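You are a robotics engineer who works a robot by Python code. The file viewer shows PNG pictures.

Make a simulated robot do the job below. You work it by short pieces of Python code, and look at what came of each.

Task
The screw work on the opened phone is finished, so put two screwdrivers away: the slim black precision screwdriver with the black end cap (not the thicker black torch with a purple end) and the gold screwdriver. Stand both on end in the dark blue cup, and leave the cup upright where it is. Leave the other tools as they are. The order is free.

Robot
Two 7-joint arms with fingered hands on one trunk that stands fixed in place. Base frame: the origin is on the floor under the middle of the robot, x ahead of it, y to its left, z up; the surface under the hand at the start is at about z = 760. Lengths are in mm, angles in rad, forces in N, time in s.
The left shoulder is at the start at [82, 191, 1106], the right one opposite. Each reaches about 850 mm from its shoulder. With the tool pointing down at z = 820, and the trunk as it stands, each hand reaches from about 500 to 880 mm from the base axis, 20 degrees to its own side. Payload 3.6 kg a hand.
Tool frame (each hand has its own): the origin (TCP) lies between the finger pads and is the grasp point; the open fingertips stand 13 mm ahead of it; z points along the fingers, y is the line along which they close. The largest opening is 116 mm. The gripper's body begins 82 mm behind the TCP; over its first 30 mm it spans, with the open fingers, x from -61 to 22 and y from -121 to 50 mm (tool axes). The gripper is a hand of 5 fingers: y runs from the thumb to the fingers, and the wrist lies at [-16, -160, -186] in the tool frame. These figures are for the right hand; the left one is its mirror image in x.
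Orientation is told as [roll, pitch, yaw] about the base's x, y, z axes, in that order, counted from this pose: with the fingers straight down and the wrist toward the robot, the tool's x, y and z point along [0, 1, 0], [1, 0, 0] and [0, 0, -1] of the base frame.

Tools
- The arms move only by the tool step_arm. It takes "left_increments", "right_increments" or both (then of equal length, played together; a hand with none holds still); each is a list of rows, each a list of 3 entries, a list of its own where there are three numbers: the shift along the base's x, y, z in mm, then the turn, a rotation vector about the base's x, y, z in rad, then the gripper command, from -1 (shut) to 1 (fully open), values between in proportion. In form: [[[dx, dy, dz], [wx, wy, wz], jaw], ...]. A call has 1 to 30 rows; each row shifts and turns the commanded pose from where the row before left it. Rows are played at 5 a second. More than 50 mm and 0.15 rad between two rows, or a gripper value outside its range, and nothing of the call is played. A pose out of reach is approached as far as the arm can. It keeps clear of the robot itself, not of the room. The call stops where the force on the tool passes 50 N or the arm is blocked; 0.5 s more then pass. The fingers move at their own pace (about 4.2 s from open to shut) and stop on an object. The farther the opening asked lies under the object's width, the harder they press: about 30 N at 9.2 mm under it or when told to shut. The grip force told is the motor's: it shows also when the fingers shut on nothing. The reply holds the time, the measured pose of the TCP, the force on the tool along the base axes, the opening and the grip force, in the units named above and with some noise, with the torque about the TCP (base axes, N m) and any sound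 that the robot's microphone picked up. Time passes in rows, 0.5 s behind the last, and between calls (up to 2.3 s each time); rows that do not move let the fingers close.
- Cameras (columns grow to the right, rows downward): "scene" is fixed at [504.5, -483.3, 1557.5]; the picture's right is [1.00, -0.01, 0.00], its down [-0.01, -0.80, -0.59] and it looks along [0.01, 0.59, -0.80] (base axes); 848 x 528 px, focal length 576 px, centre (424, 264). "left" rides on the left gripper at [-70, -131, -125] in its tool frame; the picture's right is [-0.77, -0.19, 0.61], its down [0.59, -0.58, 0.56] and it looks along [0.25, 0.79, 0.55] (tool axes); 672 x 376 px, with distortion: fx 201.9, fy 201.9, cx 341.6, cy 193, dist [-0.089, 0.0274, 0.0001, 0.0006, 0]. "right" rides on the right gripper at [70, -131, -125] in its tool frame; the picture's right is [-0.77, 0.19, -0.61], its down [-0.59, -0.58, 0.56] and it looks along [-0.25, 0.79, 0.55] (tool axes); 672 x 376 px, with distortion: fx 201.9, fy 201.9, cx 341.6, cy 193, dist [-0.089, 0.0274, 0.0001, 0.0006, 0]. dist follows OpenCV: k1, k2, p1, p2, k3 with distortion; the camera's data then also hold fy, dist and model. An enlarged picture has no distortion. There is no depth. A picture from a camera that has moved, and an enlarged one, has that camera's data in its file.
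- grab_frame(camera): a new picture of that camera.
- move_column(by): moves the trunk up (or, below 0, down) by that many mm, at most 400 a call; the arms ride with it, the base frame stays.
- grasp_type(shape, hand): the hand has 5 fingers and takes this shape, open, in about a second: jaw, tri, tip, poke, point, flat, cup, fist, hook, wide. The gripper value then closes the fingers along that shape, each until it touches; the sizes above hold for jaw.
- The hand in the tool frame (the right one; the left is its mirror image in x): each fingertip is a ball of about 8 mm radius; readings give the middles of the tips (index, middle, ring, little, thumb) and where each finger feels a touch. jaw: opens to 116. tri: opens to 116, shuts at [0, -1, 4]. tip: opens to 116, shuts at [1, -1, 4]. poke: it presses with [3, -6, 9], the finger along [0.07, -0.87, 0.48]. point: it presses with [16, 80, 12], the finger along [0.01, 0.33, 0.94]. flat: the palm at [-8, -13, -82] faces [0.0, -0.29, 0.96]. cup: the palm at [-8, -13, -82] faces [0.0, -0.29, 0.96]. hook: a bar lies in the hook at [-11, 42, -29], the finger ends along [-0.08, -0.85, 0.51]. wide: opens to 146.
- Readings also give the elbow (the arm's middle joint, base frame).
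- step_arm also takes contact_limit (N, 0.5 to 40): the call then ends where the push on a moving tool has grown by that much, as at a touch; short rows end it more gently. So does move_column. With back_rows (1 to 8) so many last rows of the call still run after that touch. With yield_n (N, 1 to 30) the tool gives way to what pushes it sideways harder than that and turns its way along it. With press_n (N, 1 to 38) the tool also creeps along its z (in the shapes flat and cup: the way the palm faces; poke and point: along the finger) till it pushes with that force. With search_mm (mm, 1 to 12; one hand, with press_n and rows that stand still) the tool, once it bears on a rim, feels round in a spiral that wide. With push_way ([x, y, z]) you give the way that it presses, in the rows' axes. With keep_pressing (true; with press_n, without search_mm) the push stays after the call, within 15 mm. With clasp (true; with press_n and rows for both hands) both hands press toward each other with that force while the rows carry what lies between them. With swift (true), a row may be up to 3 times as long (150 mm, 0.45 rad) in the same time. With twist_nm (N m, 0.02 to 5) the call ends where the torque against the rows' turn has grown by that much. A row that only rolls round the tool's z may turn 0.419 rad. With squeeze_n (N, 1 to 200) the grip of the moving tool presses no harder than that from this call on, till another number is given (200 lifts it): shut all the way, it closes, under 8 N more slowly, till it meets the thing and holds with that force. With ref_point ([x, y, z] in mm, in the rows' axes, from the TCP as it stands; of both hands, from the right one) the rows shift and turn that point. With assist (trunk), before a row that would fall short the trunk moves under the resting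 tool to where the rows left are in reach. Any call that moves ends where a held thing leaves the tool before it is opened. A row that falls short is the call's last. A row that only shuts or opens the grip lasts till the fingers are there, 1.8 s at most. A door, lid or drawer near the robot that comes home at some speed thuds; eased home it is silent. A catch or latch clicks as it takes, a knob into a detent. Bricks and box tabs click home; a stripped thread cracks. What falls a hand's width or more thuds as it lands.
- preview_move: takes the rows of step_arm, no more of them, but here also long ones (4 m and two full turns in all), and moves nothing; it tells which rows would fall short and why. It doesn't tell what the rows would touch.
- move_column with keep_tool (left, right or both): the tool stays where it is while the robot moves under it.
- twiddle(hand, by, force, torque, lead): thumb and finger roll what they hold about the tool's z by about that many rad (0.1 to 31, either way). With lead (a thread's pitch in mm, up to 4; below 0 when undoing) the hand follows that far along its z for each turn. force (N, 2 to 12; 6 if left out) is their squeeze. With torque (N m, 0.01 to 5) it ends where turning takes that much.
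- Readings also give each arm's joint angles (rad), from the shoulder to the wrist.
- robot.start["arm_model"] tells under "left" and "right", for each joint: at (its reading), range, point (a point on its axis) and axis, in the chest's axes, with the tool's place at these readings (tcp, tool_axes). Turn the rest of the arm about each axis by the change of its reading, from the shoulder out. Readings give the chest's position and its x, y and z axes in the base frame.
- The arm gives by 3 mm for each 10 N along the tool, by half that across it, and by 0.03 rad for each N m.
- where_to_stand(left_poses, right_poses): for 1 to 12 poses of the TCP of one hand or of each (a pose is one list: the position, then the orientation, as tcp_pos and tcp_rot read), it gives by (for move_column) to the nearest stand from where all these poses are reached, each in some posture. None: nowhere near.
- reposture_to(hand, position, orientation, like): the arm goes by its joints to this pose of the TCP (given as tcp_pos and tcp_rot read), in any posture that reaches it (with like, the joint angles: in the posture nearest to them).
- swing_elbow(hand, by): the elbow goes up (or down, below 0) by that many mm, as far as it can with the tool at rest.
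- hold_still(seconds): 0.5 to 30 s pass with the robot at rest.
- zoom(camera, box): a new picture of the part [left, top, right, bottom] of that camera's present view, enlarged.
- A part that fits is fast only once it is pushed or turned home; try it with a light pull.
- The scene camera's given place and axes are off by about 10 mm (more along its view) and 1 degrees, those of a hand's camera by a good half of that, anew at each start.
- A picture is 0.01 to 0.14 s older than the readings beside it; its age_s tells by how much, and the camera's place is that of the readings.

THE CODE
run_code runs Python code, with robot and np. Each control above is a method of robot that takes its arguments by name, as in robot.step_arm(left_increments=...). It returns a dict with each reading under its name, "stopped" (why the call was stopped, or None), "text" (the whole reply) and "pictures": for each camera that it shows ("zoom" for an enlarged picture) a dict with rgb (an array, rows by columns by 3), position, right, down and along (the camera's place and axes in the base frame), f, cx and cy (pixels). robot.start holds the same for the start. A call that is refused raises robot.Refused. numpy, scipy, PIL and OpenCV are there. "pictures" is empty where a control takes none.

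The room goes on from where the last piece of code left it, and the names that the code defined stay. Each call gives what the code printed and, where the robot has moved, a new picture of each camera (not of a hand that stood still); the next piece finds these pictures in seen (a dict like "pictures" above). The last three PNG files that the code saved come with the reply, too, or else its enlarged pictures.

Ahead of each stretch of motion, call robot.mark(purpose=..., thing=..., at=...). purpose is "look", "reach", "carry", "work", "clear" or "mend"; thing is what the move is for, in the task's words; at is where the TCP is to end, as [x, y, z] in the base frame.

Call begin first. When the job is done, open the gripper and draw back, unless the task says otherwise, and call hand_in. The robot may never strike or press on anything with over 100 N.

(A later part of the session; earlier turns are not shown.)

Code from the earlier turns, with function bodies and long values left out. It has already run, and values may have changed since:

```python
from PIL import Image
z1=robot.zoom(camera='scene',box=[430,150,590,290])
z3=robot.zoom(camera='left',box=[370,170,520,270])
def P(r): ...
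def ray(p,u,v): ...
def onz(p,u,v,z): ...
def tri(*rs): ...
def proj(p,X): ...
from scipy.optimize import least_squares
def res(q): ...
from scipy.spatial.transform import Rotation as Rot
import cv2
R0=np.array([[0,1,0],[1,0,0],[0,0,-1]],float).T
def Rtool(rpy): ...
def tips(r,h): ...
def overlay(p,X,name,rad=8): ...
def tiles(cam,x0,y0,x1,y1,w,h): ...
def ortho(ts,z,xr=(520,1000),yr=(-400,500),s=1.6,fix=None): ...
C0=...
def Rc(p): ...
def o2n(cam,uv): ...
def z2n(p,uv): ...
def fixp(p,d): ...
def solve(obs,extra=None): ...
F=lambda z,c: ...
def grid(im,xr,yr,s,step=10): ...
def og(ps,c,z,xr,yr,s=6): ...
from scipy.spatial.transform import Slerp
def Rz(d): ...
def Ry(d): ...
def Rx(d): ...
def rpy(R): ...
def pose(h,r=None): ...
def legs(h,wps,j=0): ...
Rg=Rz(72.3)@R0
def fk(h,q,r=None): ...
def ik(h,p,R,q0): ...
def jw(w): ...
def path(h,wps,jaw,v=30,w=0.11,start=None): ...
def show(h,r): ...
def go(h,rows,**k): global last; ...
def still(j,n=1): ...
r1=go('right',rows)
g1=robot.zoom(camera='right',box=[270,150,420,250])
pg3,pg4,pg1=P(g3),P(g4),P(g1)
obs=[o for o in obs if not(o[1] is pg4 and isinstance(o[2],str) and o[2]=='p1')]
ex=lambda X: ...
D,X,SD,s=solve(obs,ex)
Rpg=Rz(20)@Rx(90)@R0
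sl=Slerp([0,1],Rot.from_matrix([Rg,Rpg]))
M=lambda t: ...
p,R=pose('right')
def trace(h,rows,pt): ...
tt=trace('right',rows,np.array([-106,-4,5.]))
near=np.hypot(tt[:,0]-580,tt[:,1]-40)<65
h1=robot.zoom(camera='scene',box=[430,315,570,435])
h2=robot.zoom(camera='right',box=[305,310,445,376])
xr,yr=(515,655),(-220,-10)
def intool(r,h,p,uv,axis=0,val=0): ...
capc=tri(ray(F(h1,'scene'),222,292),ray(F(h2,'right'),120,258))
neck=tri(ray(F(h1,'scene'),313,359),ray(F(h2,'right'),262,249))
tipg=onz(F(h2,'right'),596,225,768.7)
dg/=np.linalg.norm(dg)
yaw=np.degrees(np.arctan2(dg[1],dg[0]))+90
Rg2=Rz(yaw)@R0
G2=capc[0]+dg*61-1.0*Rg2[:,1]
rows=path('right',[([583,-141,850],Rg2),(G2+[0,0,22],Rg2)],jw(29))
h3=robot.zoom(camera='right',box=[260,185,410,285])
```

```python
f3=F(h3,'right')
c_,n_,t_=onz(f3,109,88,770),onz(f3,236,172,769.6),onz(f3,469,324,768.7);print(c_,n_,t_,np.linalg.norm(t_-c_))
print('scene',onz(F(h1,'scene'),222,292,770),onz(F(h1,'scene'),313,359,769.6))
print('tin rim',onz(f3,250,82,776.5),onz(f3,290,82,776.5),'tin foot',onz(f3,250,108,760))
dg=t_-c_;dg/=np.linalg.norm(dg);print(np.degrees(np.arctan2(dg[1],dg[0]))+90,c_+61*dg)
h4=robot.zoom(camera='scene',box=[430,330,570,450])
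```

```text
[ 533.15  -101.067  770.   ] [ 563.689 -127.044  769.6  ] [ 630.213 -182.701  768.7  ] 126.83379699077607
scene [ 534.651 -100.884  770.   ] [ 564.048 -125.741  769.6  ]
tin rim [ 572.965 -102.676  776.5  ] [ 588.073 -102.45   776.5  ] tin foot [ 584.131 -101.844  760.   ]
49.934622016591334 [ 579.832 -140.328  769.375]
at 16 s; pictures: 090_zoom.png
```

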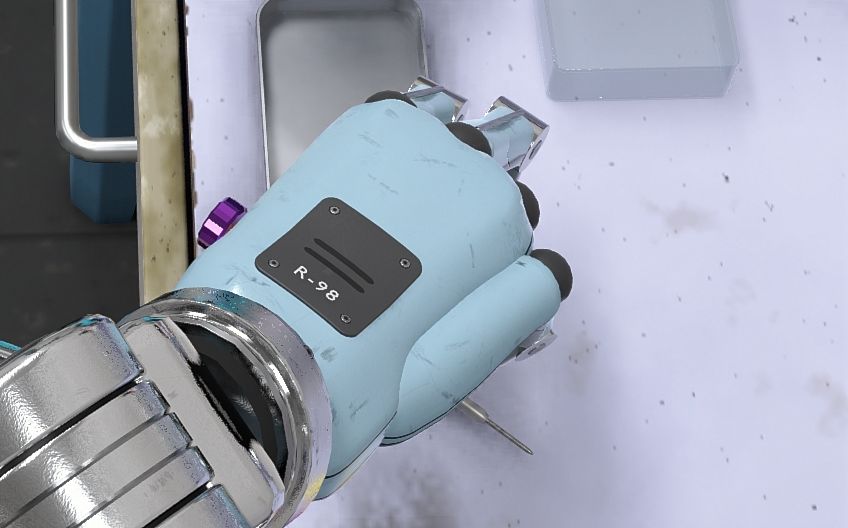

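```python
Rg2=Rz(49.7)@R0;G2=np.array([579.6,-141.2,774.5])
r6=go('right',path('right',[(G2,Rg2)],jw(26),v=6),contact_limit=3)
if not r6['stopped']:
    r7=go('right',still(-1,2),squeeze_n=9)
h5=robot.zoom(camera='right',box=[260,175,410,275])
```

```text
time_s: 17.2
right_tcp_pos: [579.0, -139.5, 774.5]
right_tcp_rot: [-0.006, -0.005, 0.869]
right_wrist_force: [0.1, 0.0, -0.1]
right_torque: [-0.01, -0.04, -0.01]
right_grip_width: 25.4
right_gripper_force: 0.0
right_shape: tri
right_fingertips: [[9.2, 20.5, 4.9], [-8.8, 20.6, 4.1], [-26.1, -26.5, -50.1], [-36.9, -29.2, -60.1], [0.0, -22.0, 4.7]]
right_joint angles: [0.579, 0.785, -0.316, 1.702, 1.204, -1.026, -0.426]
right_elbow: [227.4, -388.1, 908.6]
right joints allow a turn about the tool's z of: [2.793, -1.047]
chest position: [48.9, 0.5, 1106.8]
time_s: 18.7
right_tcp_pos: [579.0, -139.5, 774.4]
right_tcp_rot: [-0.006, -0.005, 0.869]
right_wrist_force: [-0.3, 0.5, 0.4]
right_mean force: [0.01, 0.11, 0.01]
right_torque: [-0.01, 0.03, -0.02]
right_grip_width: 11.3
right_gripper_force: 8.8
right_shape: tri
right_fingertips: [[9.0, 12.8, 4.6], [-9.0, 13.5, 5.2], [-25.4, -27.5, -60.5], [-37.1, -28.0, -67.3], [0.3, -16.5, 3.5]]
right_touch: [[9.6, 6.5, 4.2], [-9.1, 7.6, 4.7], -, -, [-0.1, -10.0, 3.3]]
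right_joint angles: [0.579, 0.785, -0.316, 1.702, 1.204, -1.026, -0.424]
right_elbow: [227.4, -388.1, 908.6]
right joints allow a turn about the tool's z of: [2.793, -1.047]
chest position: [49.0, 0.5, 1106.8]
at 19 s; pictures: scene, right, 093_zoom.png
```

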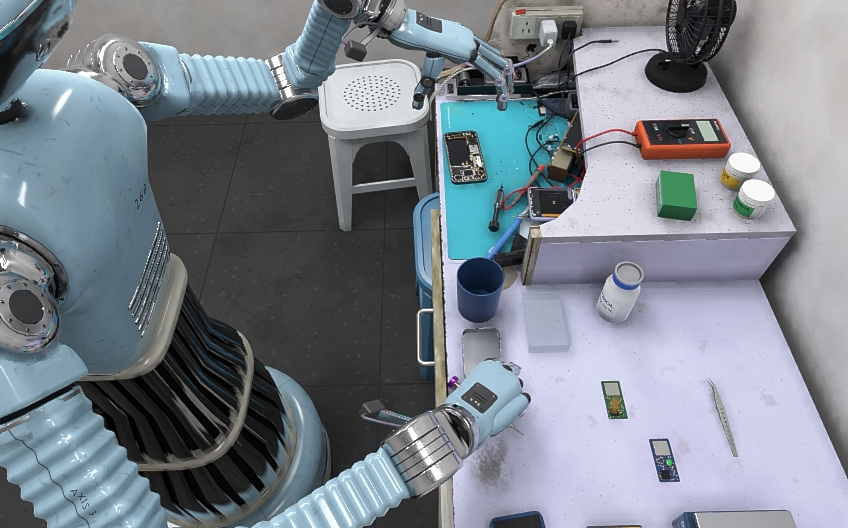

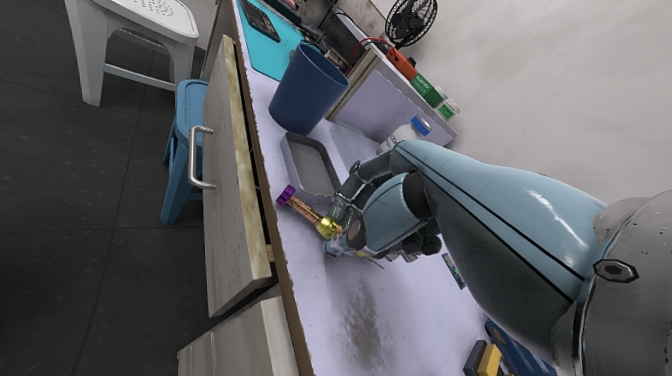

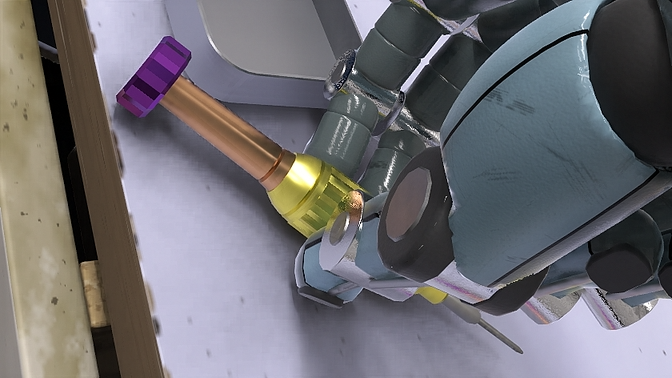

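```python
robot.mark(purpose='carry',thing='gold screwdriver',at=[588,22,868])
p,R=pose('right')
r8=go('right',path('right',[(p+[10,-3,25],R)],-1,v=14))
h6=robot.zoom(camera='right',box=[260,175,410,275])
last=r9=robot.hold_still(seconds=1.5);show('right',r9)
h7=robot.zoom(camera='right',box=[260,175,410,275])
def purple(z):
    a=cv2.cvtColor(np.ascontiguousarray(P(z)['rgb']),cv2.COLOR_RGB2HSV);m=((a[...,0]>130)&(a[...,0]<160)&(a[...,1]>130)).astype(np.uint8)
    n,l,st,c=cv2.connectedComponentsWithStats(cv2.morphologyEx(m,cv2.MORPH_CLOSE,np.ones((5,5))));i=1+st[1:,4].argmax();return c[i],st[i,4]
print([purple(z) for z in (h5,h6,h7)])
```

```text
time_s: 20.0
right_tcp_pos: [588.8, -143.7, 799.7]
right_tcp_rot: [-0.006, -0.005, 0.869]
right_wrist_force: [0.6, -0.2, -1.3]
right_torque: [0.04, 0.01, 0.01]
right_grip_width: 11.2
right_gripper_force: 8.7
right_shape: tri
right_fingertips: [[10.3, 12.8, 5.2], [-9.8, 12.5, 4.1], [-26.5, -24.5, -64.9], [-37.8, -27.0, -71.6], [-0.4, -16.5, 3.1]]
right_touch: [[10.5, 7.6, 3.9], [-9.1, 6.6, 4.4], -, -, [0.0, -10.0, 4.0]]
right_joint angles: [0.632, 0.806, -0.302, 1.693, 1.232, -1.07, -0.407]
right_elbow: [235.1, -389.4, 921.2]
right joints allow a turn about the tool's z of: [2.793, -1.047]
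chest position: [49.0, 0.5, 1106.8]
time_s: 21.5
right_tcp_pos: [588.8, -143.6, 799.5]
right_tcp_rot: [-0.006, -0.005, 0.869]
right_wrist_force: [-0.5, -1.0, -0.4]
right_mean force: [-0.14, 0.05, -0.59]
right_torque: [0.01, 0.02, 0.01]
right_grip_width: 11.2
right_gripper_force: 9.1
right_shape: tri
right_fingertips: [[10.3, 12.8, 5.2], [-9.8, 12.5, 4.1], [-26.5, -24.5, -64.9], [-37.8, -27.0, -71.6], [-0.4, -16.5, 3.1]]
right_touch: [[10.3, 6.3, 3.6], [-9.5, 7.1, 4.2], -, -, [0.1, -10.1, 4.2]]
right_joint angles: [0.632, 0.805, -0.302, 1.693, 1.232, -1.068, -0.408]
right_elbow: [235.1, -389.4, 921.2]
chest position: [49.0, 0.5, 1106.8]
[(array([154.457,  76.594]), np.int32(2883)), (array([150.534,  80.394]), np.int32(2860)), (array([150.397,  80.538]), np.int32(2873))]
at 21 s; pictures: scene, right, 096_zoom.png, 098_zoom.png
```

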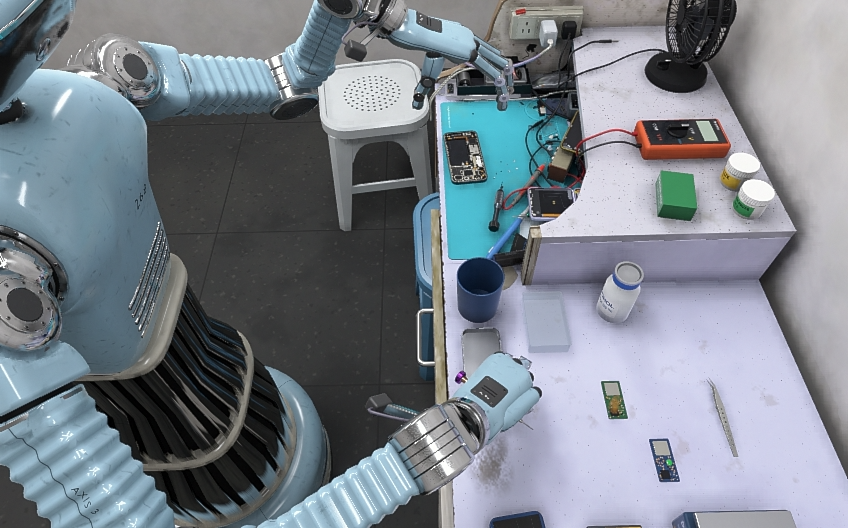

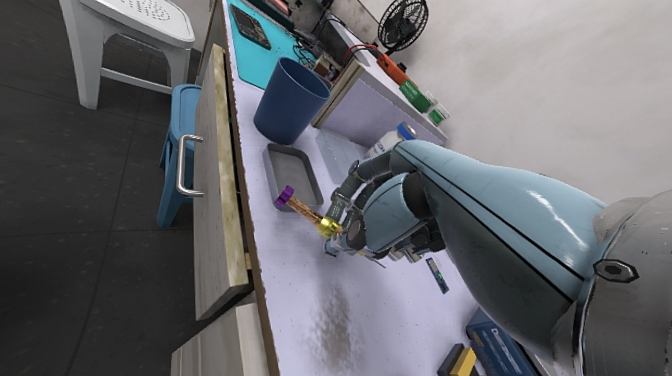

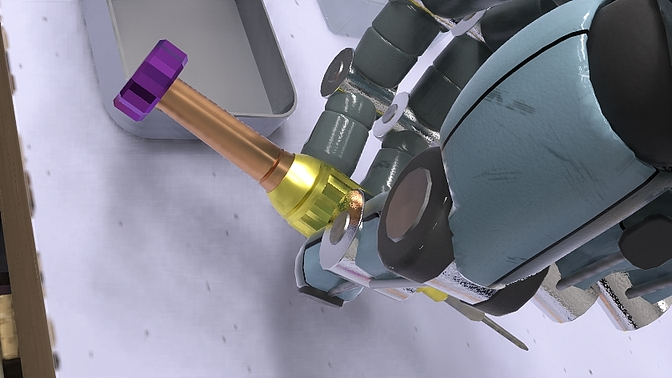

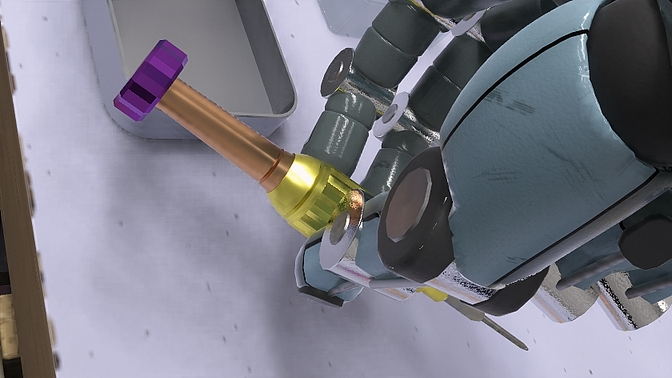

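```python
f7=F(h7,'right')
print('ring DIP',intool(r9,'right',f7,(555,290),0,-26),'little DIP',intool(r9,'right',f7,(620,305),0,-39))
print('tip',intool(r9,'right',f7,(528,350),1,-1.7),'cap',intool(r9,'right',f7,(150.4,80.5),1,-1.7))
CUP=np.array([580.0,39.3,844.5])
ax=CUP-15*Rpg[:,2];H=ax-4*Rpg[:,2]+1.7*Rpg[:,1];H[2]=928;print(H)
p,R=pose('right');sl=Slerp([0,1],Rot.from_matrix([R,Rpg]))
rows=path('right',[([594,-125,865],M(.25)),([593,-55,924],M(.72)),(H,Rpg)],-1,v=22,w=.085)
print(len(rows),robot.preview_move(right_increments=rows)['text'])
for pt in ([-68,-2,5.],[65,-2,4.]):
    tt=trace('right',rows,np.array(pt));near=np.hypot(tt[:,0]-580,tt[:,1]-40)<65;print(tt[near,2].min());assert tt[near,2].min()>855
r10=go('right',rows)
h8=robot.zoom(camera='right',box=[260,175,410,275]);print(purple(h8))
h9=robot.zoom(camera='right',box=[310,200,470,330]);h10=robot.zoom(camera='scene',box=[420,190,600,330])
```

```text
ring DIP [-26.    -30.323 -42.055] little DIP [-39.    -28.317 -47.442]
tip [-66.782  -1.7     5.287] cap [60.209 -1.7    4.707]
[588.096  22.027 928.   ]
22 every row is in reach
right fingertips at the last pose, as now bent (base frame): [[599.0, 32.0, 938.0], [600.0, 31.0, 918.0], [588.0, -47.0, 902.0], [589.0, -54.0, 890.0], [572.0, 19.0, 928.0]]
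859.3994926517952
986.1541942122406
time_s: 26.1
right_tcp_pos: [588.1, 22.2, 927.7]
right_tcp_rot: [1.571, -0.003, 0.361]
right_wrist_force: [0.3, -0.6, -0.6]
right_torque: [0.02, -0.01, -0.02]
right_grip_width: 11.2
right_gripper_force: 9.2
right_shape: tri
right_fingertips: [[10.3, 12.8, 5.2], [-9.8, 12.5, 4.1], [-26.5, -24.5, -64.9], [-37.8, -27.0, -71.6], [-0.4, -16.5, 3.1]]
right_touch: [[10.6, 7.2, 3.8], [-8.3, 6.2, 3.5], -, -, [0.0, -10.0, 3.6]]
right_joint angles: [0.569, 0.356, -0.124, 1.557, 1.695, -0.853, 0.433]
right_elbow: [230.2, -277.6, 843.5]
right joints allow a turn about the tool's z of: [1.745, -0.873]
chest position: [48.9, 0.7, 1106.8]
(array([152.44 ,  79.781]), np.int32(2725))
at 26 s; pictures: scene, right, 102_zoom.png, 103_zoom.png, 104_zoom.png
```

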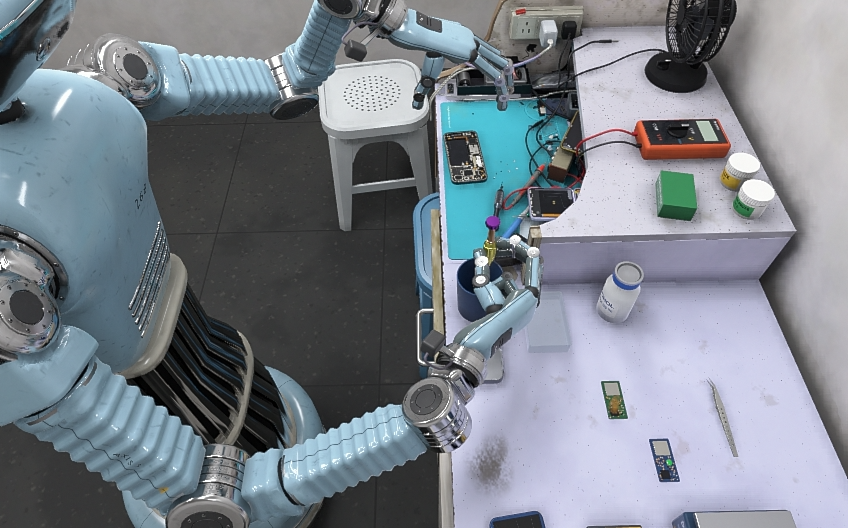

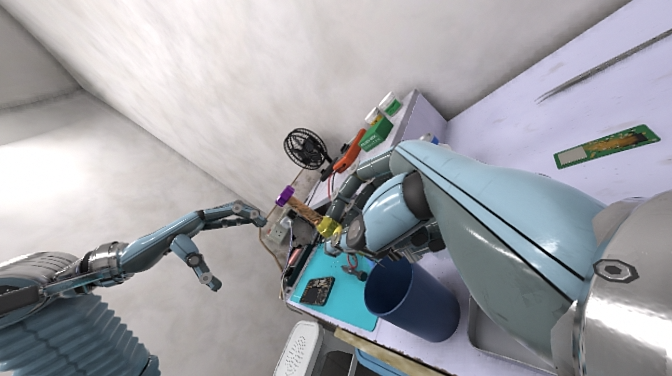

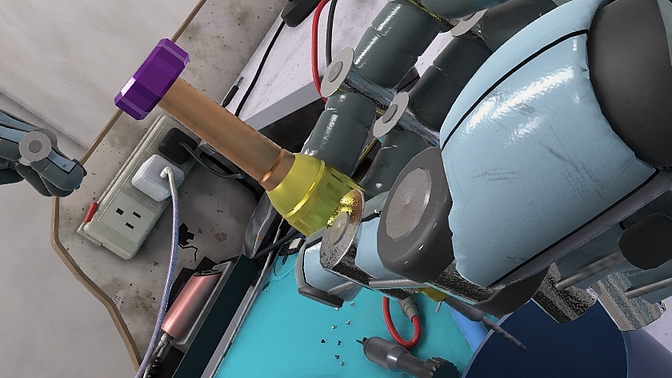

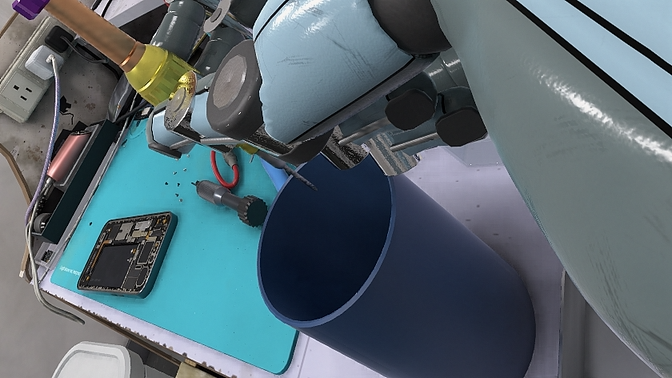

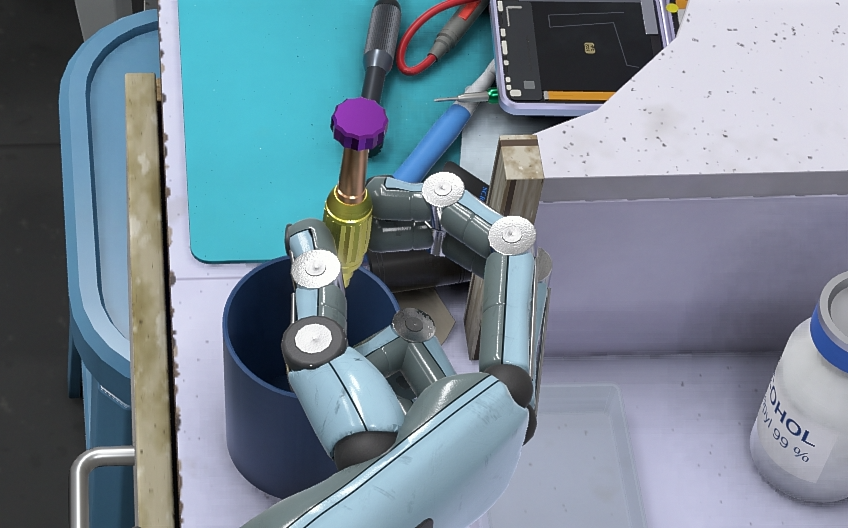

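```python
f10=F(h10,'scene');t,R=pose('right')
for n,uv,xv in (('ring PIP',(412,324),-17),('index PIP',(511,236),20),('index DIP',(443,190),19),('thumb IP',(315,269),10),('thumb MP',(314,340),14),('cap',(360,118),64),('mid PIP edge',(552,266),-2)):
    q=intool(r10,'right',f10,uv,0,xv);w=t+R@q;print(n,q,w,'r from cup',np.hypot(*(w-CUP)[:2]))
f9=F(h9,'right')
pts=np.array([onz(f9,*uv,844.5) for uv in ((257,262),(300,328),(394,215),(370,282),(275,200),(272,312))])
s_=least_squares(lambda q:np.hypot(pts[:,0]-q[0],pts[:,1]-q[1])-q[2],[580,40,37]);print(s_.x,s_.fun)
h11=robot.zoom(camera='right',box=[325,245,395,290])
```

```text
ring PIP [-17.      8.943 -36.111] [609.268  -8.404 910.72 ] r from cup 55.96641307941485
index PIP [ 20.     44.307 -36.87 ] [642.519   3.331 947.825] r from cup 72.1278665093812
index DIP [19.    31.851 -7.785] [620.595  26.143 946.794] r from cup 42.674337597634526
thumb IP [ 10.    -23.594 -16.885] [571.964  -1.943 937.626] r from cup 42.01852574759016
thumb MP [ 14.    -38.633 -47.725] [568.776 -36.112 941.574] r from cup 76.24270504330555
cap [64.    -1.201  1.745] [586.185  23.328 991.696] r from cup 17.12739120653375
mid PIP edge [ -2.     62.373 -41.155] [660.994   5.731 925.879] r from cup 87.67558313366881
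[578.388  38.599  36.251] [ 0.062  0.29   0.056 -0.15  -0.005 -0.253]
at 26 s; pictures: 106_zoom.png
```

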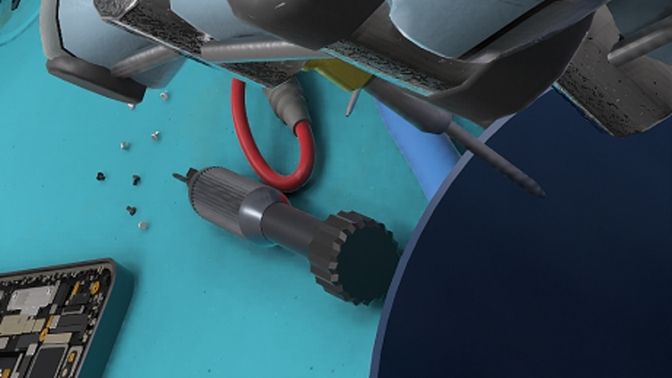

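```python
Rin=Rz(20)@Rx(97)@R0
print(Rin[:,0])
I=H+[-0.8,-0.5,0];I[2]=868.5
rows=path('right',[(I,Rin)],-1,v=8,w=.03)
print(len(rows),robot.preview_move(right_increments=rows)['text'])
robot.mark(purpose='carry',thing='gold screwdriver',at=I.tolist())
r11=go('right',rows,contact_limit=2.5)
k1=robot.zoom(camera='right',box=[270,170,470,320]);k2=robot.zoom(camera='scene',box=[420,210,600,350])
```

```text
[ 0.042 -0.115  0.993]
10 every row is in reach
right fingertips at the last pose, as now bent (base frame): [[599.0, 30.0, 880.0], [599.0, 31.0, 860.0], [585.0, -44.0, 835.0], [585.0, -50.0, 823.0], [571.0, 19.0, 870.0]]
time_s: 29.0
right_tcp_pos: [588.3, 21.8, 868.9]
right_tcp_rot: [1.69, -0.001, 0.351]
right_wrist_force: [-0.4, -0.3, -0.9]
right_torque: [0.01, 0.02, -0.02]
right_grip_width: 11.1
right_gripper_force: 9.4
right_shape: tri
right_fingertips: [[9.7, 12.3, 4.3], [-8.7, 12.1, 4.4], [-26.5, -24.5, -64.9], [-37.8, -27.0, -71.6], [-0.4, -17.6, 4.0]]
right_touch: [[9.4, 6.7, 3.7], [-9.0, 7.5, 3.6], -, -, [-0.3, -10.4, 4.7]]
right_joint angles: [0.515, 0.23, -0.063, 1.361, 1.836, -0.911, 0.171]
right_elbow: [214.9, -245.1, 829.2]
right joints allow a turn about the tool's z of: [1.745, -0.698]
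chest position: [49.0, 0.7, 1106.8]
at 29 s; pictures: scene, right, 109_zoom.png, 110_zoom.png
```

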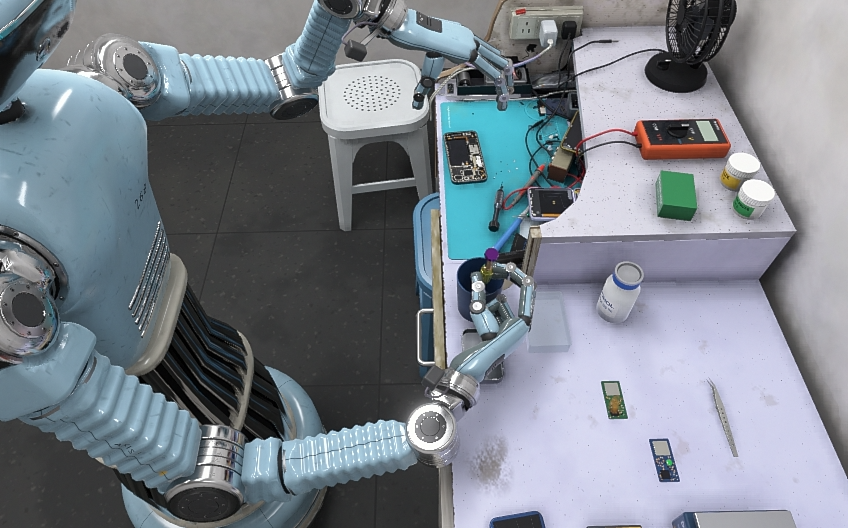

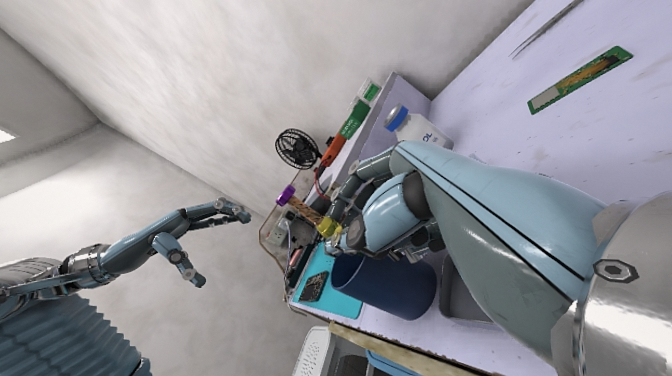

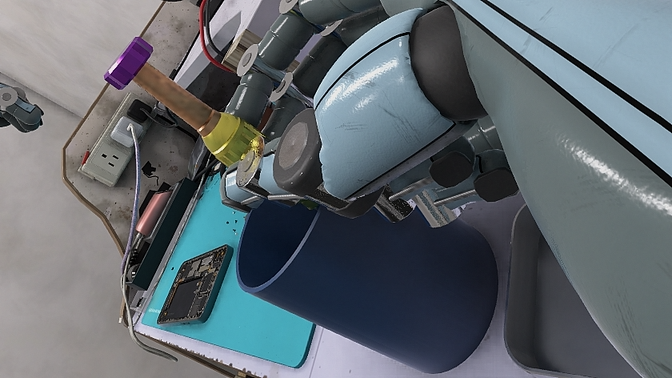

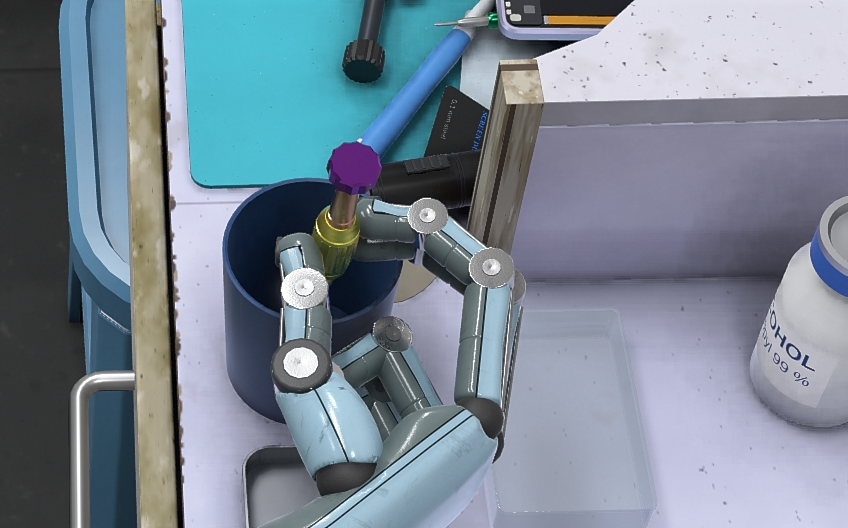

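```python
robot.mark(purpose='clear',thing='gold screwdriver',at=I.tolist())
r12=go('right',still(jw(22),2)+still(jw(42),1))
k1=robot.zoom(camera='right',box=[270,170,470,320]);k2=robot.zoom(camera='scene',box=[420,210,600,350])
```

```text
time_s: 31.1
right_tcp_pos: [588.3, 21.8, 868.9]
right_tcp_rot: [1.688, 0.001, 0.351]
right_wrist_force: [0.2, -0.5, 0.7]
right_mean force: [0.25, -0.2, -0.3]
right_torque: [0.02, 0.0, -0.02]
right_grip_width: 42.7
right_gripper_force: 0.0
right_shape: tri
right_fingertips: [[9.4, 29.1, 5.0], [-8.5, 28.1, 4.3], [-26.4, -25.4, -51.1], [-36.8, -29.8, -61.5], [-0.2, -29.1, 5.5]]
right_joint angles: [0.515, 0.232, -0.065, 1.363, 1.834, -0.909, 0.173]
right_elbow: [214.9, -245.1, 829.2]
right joints allow a turn about the tool's z of: [1.745, -0.698]
chest position: [49.0, 0.7, 1106.8]
at 31 s; pictures: scene, right, 113_zoom.png, 114_zoom.png
```

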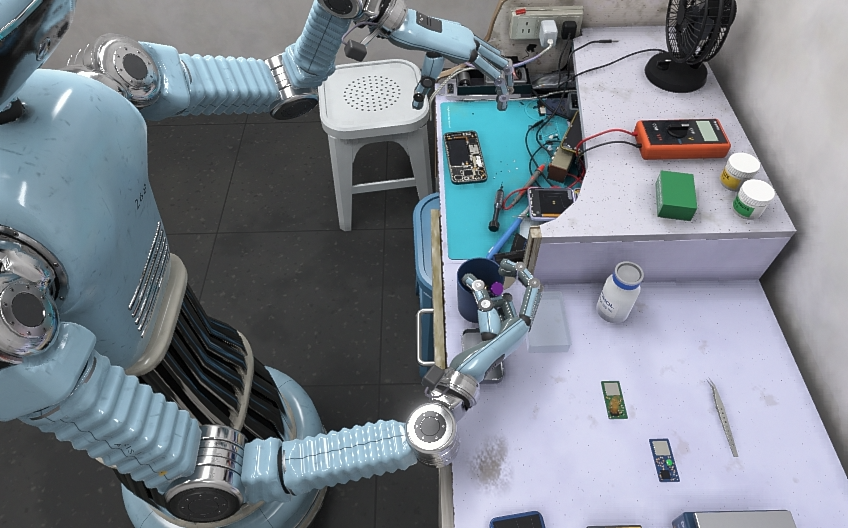

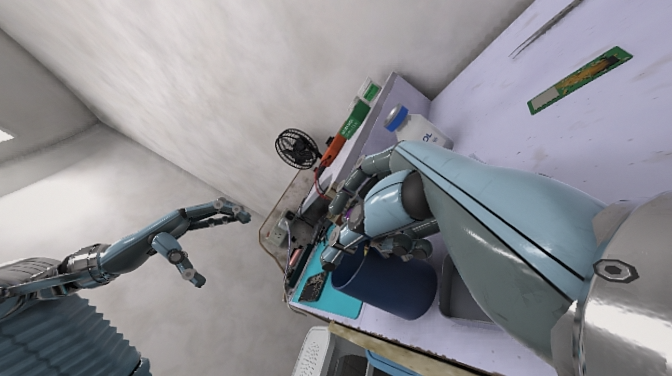

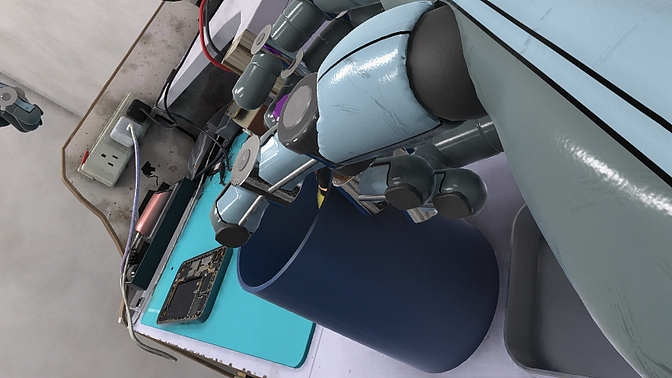

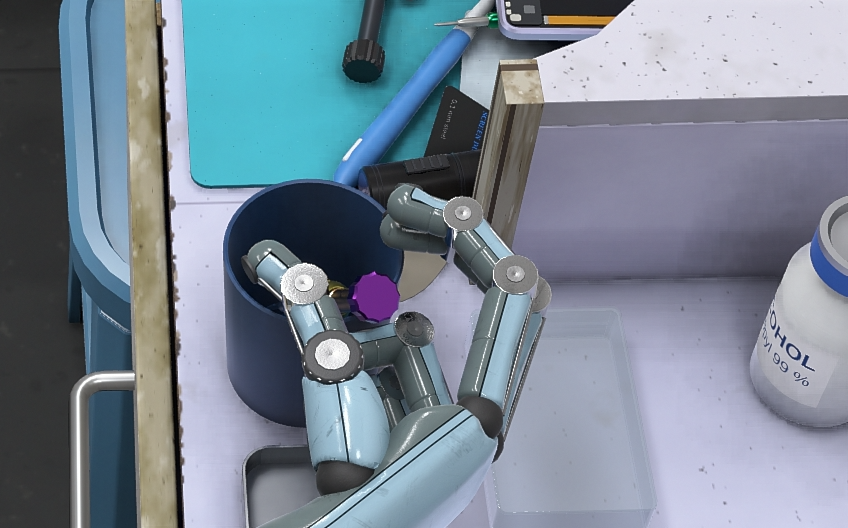

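```python
t,R=pose('right')
for zz in (870,878,886):
    c=onz(F(k2,'scene'),377,295,zz);print(c,R.T@(c-t))
c=onz(F(k2,'scene'),377,295,878);off=(R.T@(c-t))[1]
assert abs(off)<9
b=-R[:,2].copy();b[2]=0;b/=np.linalg.norm(b)
E=np.array([575,-170,935.])
rows=path('right',[(t+b*25+off*R[:,1]*.7+[0,0,3],R),(t+b*65+off*R[:,1]+[0,0,22],R),(E,Rz(20)@Rx(70)@R0)],jw(52),v=16,w=.07)
print(len(rows),robot.preview_move(right_increments=rows)['text'])
robot.mark(purpose='clear',thing='gold screwdriver',at=E.tolist())
r13=go('right',rows)
k3=robot.zoom(camera='scene',box=[435,245,545,335])
```

```text
[600.449  -1.383 870.   ] [  4.13    3.436 -25.64 ]
[599.253  -6.776 878.   ] [ 12.616   0.451 -29.326]
[598.058 -12.169 886.   ] [ 21.102  -2.534 -33.012]
16 every row is in reach
right fingertips at the last pose, as now bent (base frame): [[600.0, -154.0, 942.0], [601.0, -160.0, 925.0], [570.0, -232.0, 928.0], [571.0, -246.0, 921.0], [546.0, -175.0, 934.0]]
time_s: 34.8
right_tcp_pos: [575.2, -168.3, 934.1]
right_tcp_rot: [1.23, 0.0, 0.341]
right_wrist_force: [-0.6, -0.9, -0.5]
right_torque: [0.03, -0.01, -0.01]
right_grip_width: 50.7
right_gripper_force: 0.1
right_shape: tri
right_fingertips: [[9.6, 32.3, 3.9], [-8.7, 33.2, 3.3], [-26.4, -25.4, -51.1], [-36.4, -28.9, -60.6], [0.1, -33.1, 5.2]]
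right_joint angles: [0.501, 0.737, 0.101, 1.548, 1.831, -1.14, 0.279]
right_elbow: [206.3, -388.9, 897.9]
right joints allow a turn about the tool's z of: [1.92, -1.047]
chest position: [48.9, 0.5, 1107.3]
at 35 s; pictures: scene, right, 118_zoom.png
```

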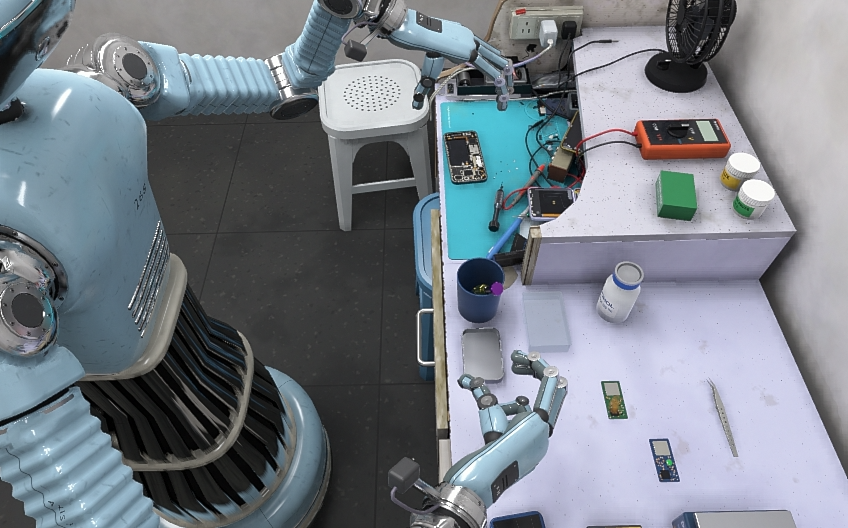

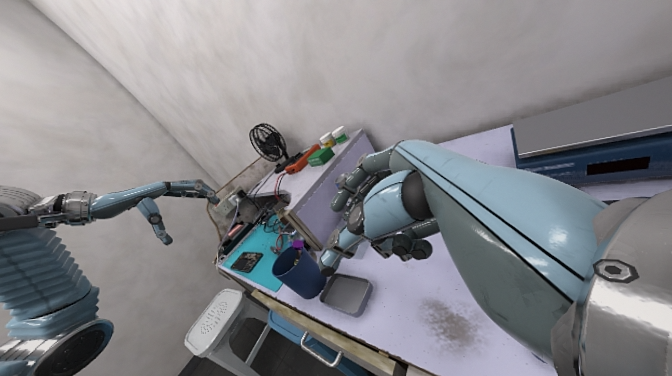

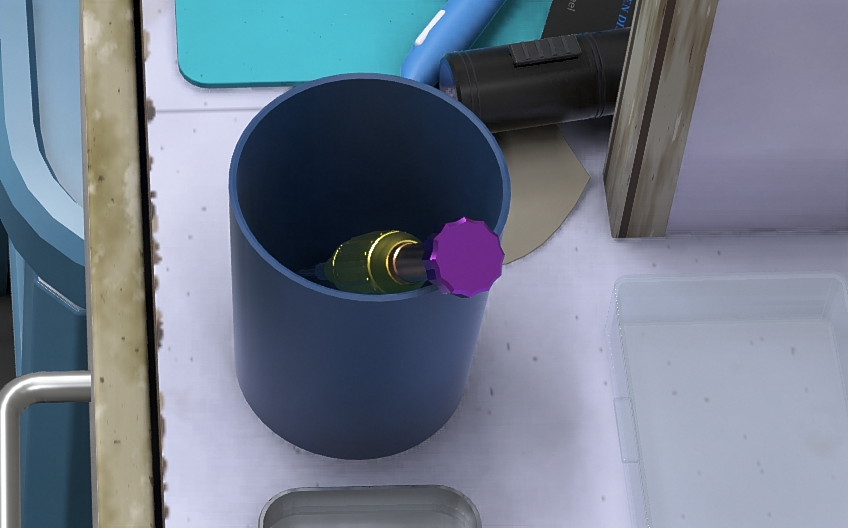

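```python
bc=tri(ray(F(z1,'scene'),364,287),ray(F(z3,'left'),329,250))[0];bt=tri(ray(F(z1,'scene'),394,121),ray(F(z3,'left'),118,328))[0]
db=bt-bc;db[2]=0;db/=np.linalg.norm(db);nb=np.array([db[1],-db[0],0]);yb=np.degrees(np.arctan2(nb[1],nb[0]));Rb=Rz(yb)@R0
B0=bc-6.5*db
print(bc,bt,yb,'green tip s,lat',(X['grtip']-B0)@db,(X['grtip']-B0)@nb)
GB=B0+34.5*db-21*nb;GB[2]=776.5;print(GB)
robot.mark(purpose='reach',thing='slim black precision screwdriver',at=GB.tolist())
last=robot.grasp_type(shape='tri',hand='left')
rows=path('left',[(GB+[-4,3,80],Rb),(GB+[0,0,24],Rb)],jw(56),v=26)
print(len(rows),robot.preview_move(left_increments=rows)['text'])
r14=go('left',rows)
m1=robot.zoom(camera='left',box=[300,170,450,270]);m2=robot.zoom(camera='scene',box=[450,165,560,253]);m3=robot.zoom(camera='right',box=[235,215,315,270])
```

```text
[621.347 200.353 771.923] [647.375 314.25  768.449] -12.87253203122188 green tip s,lat 30.25350857151826 29.96386229654693
[607.113 232.328 776.5  ]
10 every row is in reach
left fingertips at the last pose, as now bent (base frame): [[670.0, 208.0, 795.0], [674.0, 228.0, 795.0], [589.0, 264.0, 846.0], [589.0, 276.0, 858.0], [543.0, 247.0, 796.0]]
time_s: 38.4
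left_tcp_pos: [607.4, 233.7, 800.3]
left_tcp_rot: [0.002, 0.0, -0.225]
left_wrist_force: [1.2, 0.3, -0.5]
left_torque: [-0.02, -0.01, -0.02]
left_grip_width: 56.1
left_gripper_force: 0.0
left_shape: tri
left_fingertips: [[-9.0, 36.1, 5.3], [10.0, 35.2, 3.9], [25.5, -26.3, -51.3], [36.4, -27.9, -59.8], [-0.2, -36.9, 5.2]]
left_joint angles: [0.469, 0.656, -0.065, 1.859, 0.614, -1.21, 0.162]
left_elbow: [202.3, 369.2, 876.6]
left joints allow a turn about the tool's z of: [1.396, -2.269]
chest position: [48.9, 0.5, 1106.6]
at 38 s; pictures: scene, left, 123_zoom.png, 124_zoom.png, 125_zoom.png
```

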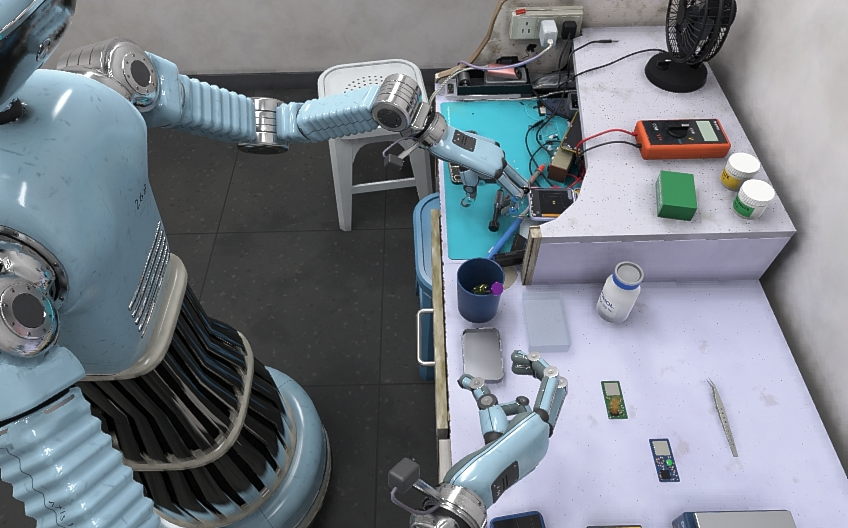

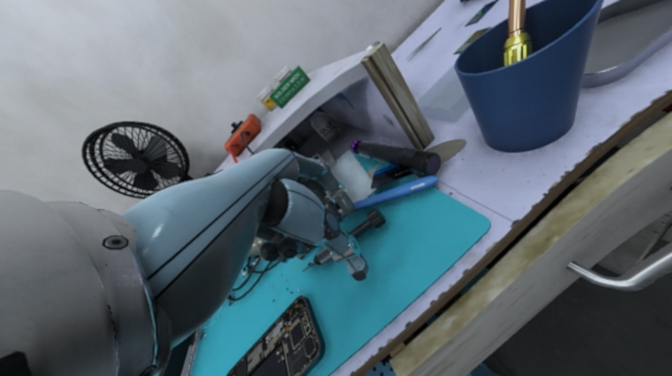

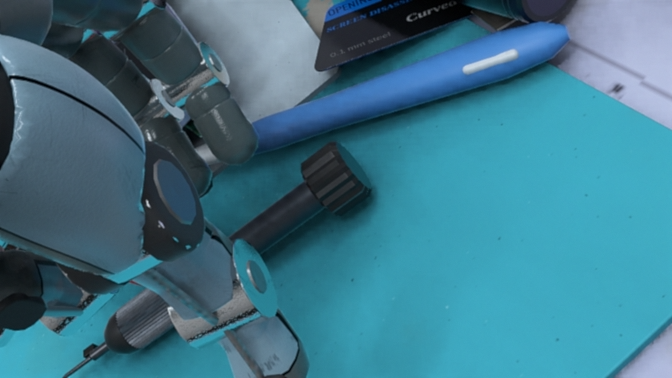

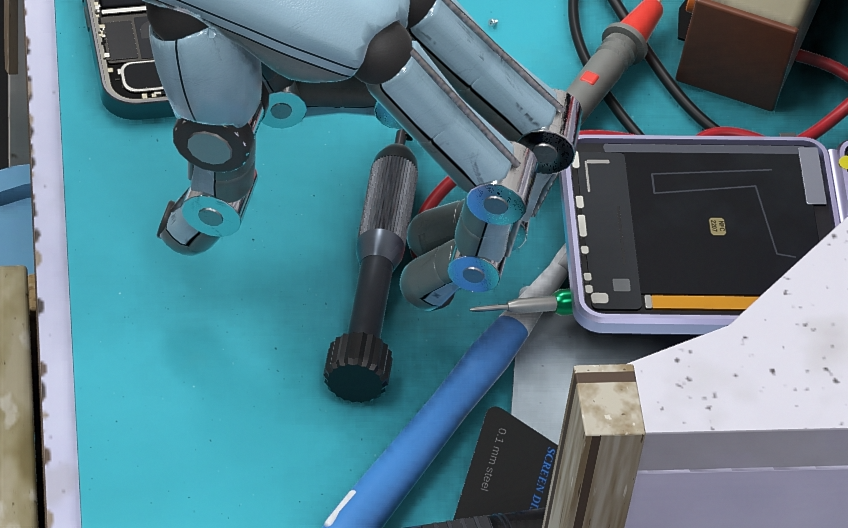

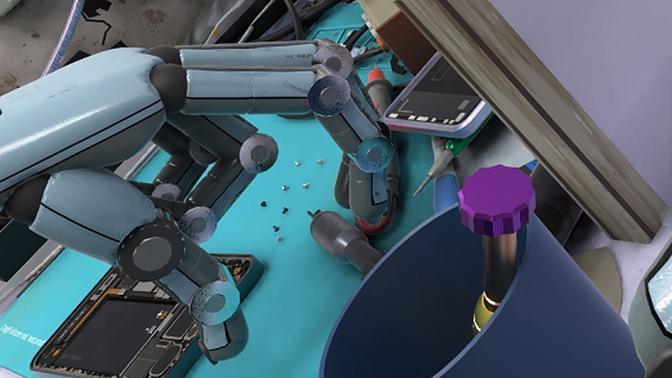

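```python
pm1,pm2,pm3=P(m1),P(m2),P(m3);tl=tips(r14,'left')
obs+=[('left',pm1,'bcap',z2n(pm1,(337,180)),.003),('scene',C0['scene'],'bcap',z2n(pm2,(358,367)),.0006),('left',C0['left'],'bcap',z2n(P(z3),(329,250)),.002),
('left',pm1,'btip',z2n(pm1,(65,376)),.003),('left',pm1,tl[0],z2n(pm1,(230,137)),.006),
('scene',C0['scene'],tl[0],z2n(pm2,(428,282)),.0012),('scene',C0['scene'],tl[4],z2n(pm2,(189,227)),.0012),
('right',pm3,'grtip',z2n(pm3,(412,195)),.003),('right',pm3,'btip',z2n(pm3,(308,212)),.003)]
D,X,SD,s=solve(obs,ex);print(s.cost)
for o,rr in zip(obs,s.fun[:2*len(obs)].reshape(-1,2)):
    if np.abs(rr).max()>2: print('res',o[0],o[2],rr)
for n in ('bcap','btip','cup','s3','grtip'): print(n,X[n],SD[n])
t,R=pose('left')
for n in ('bcap','btip','grtip'): print(n,'tool',R.T@(X[n]-t))
f2=F(m2,'scene')
print('DIP',intool(r14,'left',f2,(474,274),0,-18.5),'PIP',intool(r14,'left',f2,(495,204),0,-20))
lp=tri(ray(F(z1,'scene'),407,221),ray(F(z3,'left'),224,263));print(lp,R.T@(lp[0]-t))
overlay(f2,np.vstack([tl[[0,1,4]],tl[[0,1,4]]+[0,-1.4,-24]]),'a.png',8.5);overlay(F(m1,'left'),np.vstack([tl[[0,1,4]],tl[[0,1,4]]+[0,-1.4,-24]]),'b.png',8.5)
```

```text
17.106230076339212
bcap [621.402 202.556 771.163] [0.9   0.914 1.186]
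btip [648.376 316.812 767.661] [1.208 1.364 1.446]
cup [580.107  39.831 844.63 ] [0.576 0.703 0.869]
s3 [634.678 333.239 762.661] [1.168 1.425 1.342]
grtip [656.25  218.971 776.903] [0.904 1.124 1.195]
bcap tool [-27.293  20.598  29.082]
btip tool [90.093 21.401 32.819]
grtip tool [-3.506 50.905 23.39 ]
DIP [-18.5    50.581  -9.943] PIP [-20.     53.311 -42.093]
(array([647.519, 248.492, 767.281]), [np.float64(0.23055763981701277), np.float64(0.2305576398170819)]) [23.304 35.808 33.066]
at 38 s; pictures: a.png, b.png
```

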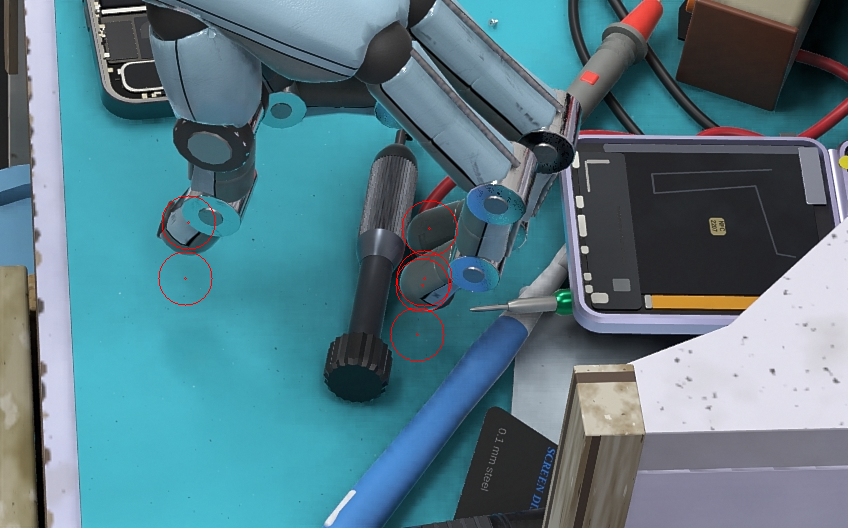

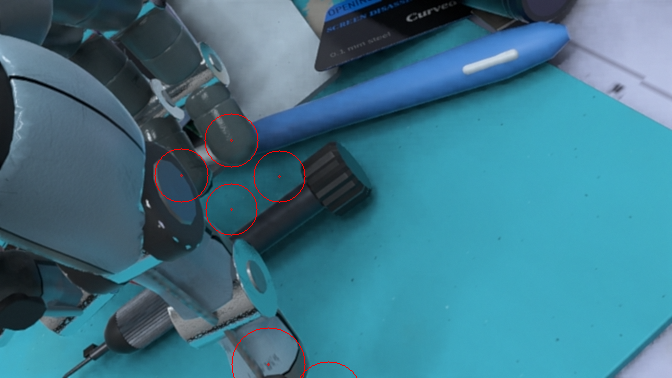

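```python
t,R=pose('left');GB=t+R@np.array([-1.5,-1.3,0]);GB[2]=776.3
r15=go('left',path('left',[(GB,Rb)],jw(56),v=6),contact_limit=3)
m4=robot.zoom(camera='scene',box=[450,165,560,253])
if not r15['stopped'] and 'left_touch' not in r15['text']:
    r16=go('left',[[[0,0,0],[0,0,0],jw(w)] for w in (51,46,41,36,31,26,21)])
m5=robot.zoom(camera='left',box=[290,180,440,280]);m6=robot.zoom(camera='scene',box=[450,165,560,253])
```

```text
time_s: 40.2
left_tcp_pos: [605.4, 232.0, 775.7]
left_tcp_rot: [0.002, -0.002, -0.225]
left_wrist_force: [0.4, -0.4, 2.2]
left_torque: [-0.04, -0.05, -0.03]
left_grip_width: 55.8
left_gripper_force: 0.0
left_shape: tri
left_fingertips: [[-8.6, 35.0, 3.4], [10.0, 35.2, 3.9], [25.5, -26.3, -51.3], [36.4, -27.9, -59.8], [-0.2, -36.9, 5.2]]
left_touch: [[-13.6, 34.5, 13.6], -, -, -, [0.0, -37.1, 13.0]]
left_joint angles: [0.438, 0.634, -0.082, 1.833, 0.588, -1.15, 0.147]
left_elbow: [190.2, 365.1, 867.0]
left joints allow a turn about the tool's z of: [1.396, -2.094]
chest position: [48.8, 0.4, 1106.7]
at 40 s; pictures: scene, left, 128_zoom.png, 129_zoom.png, 130_zoom.png
```

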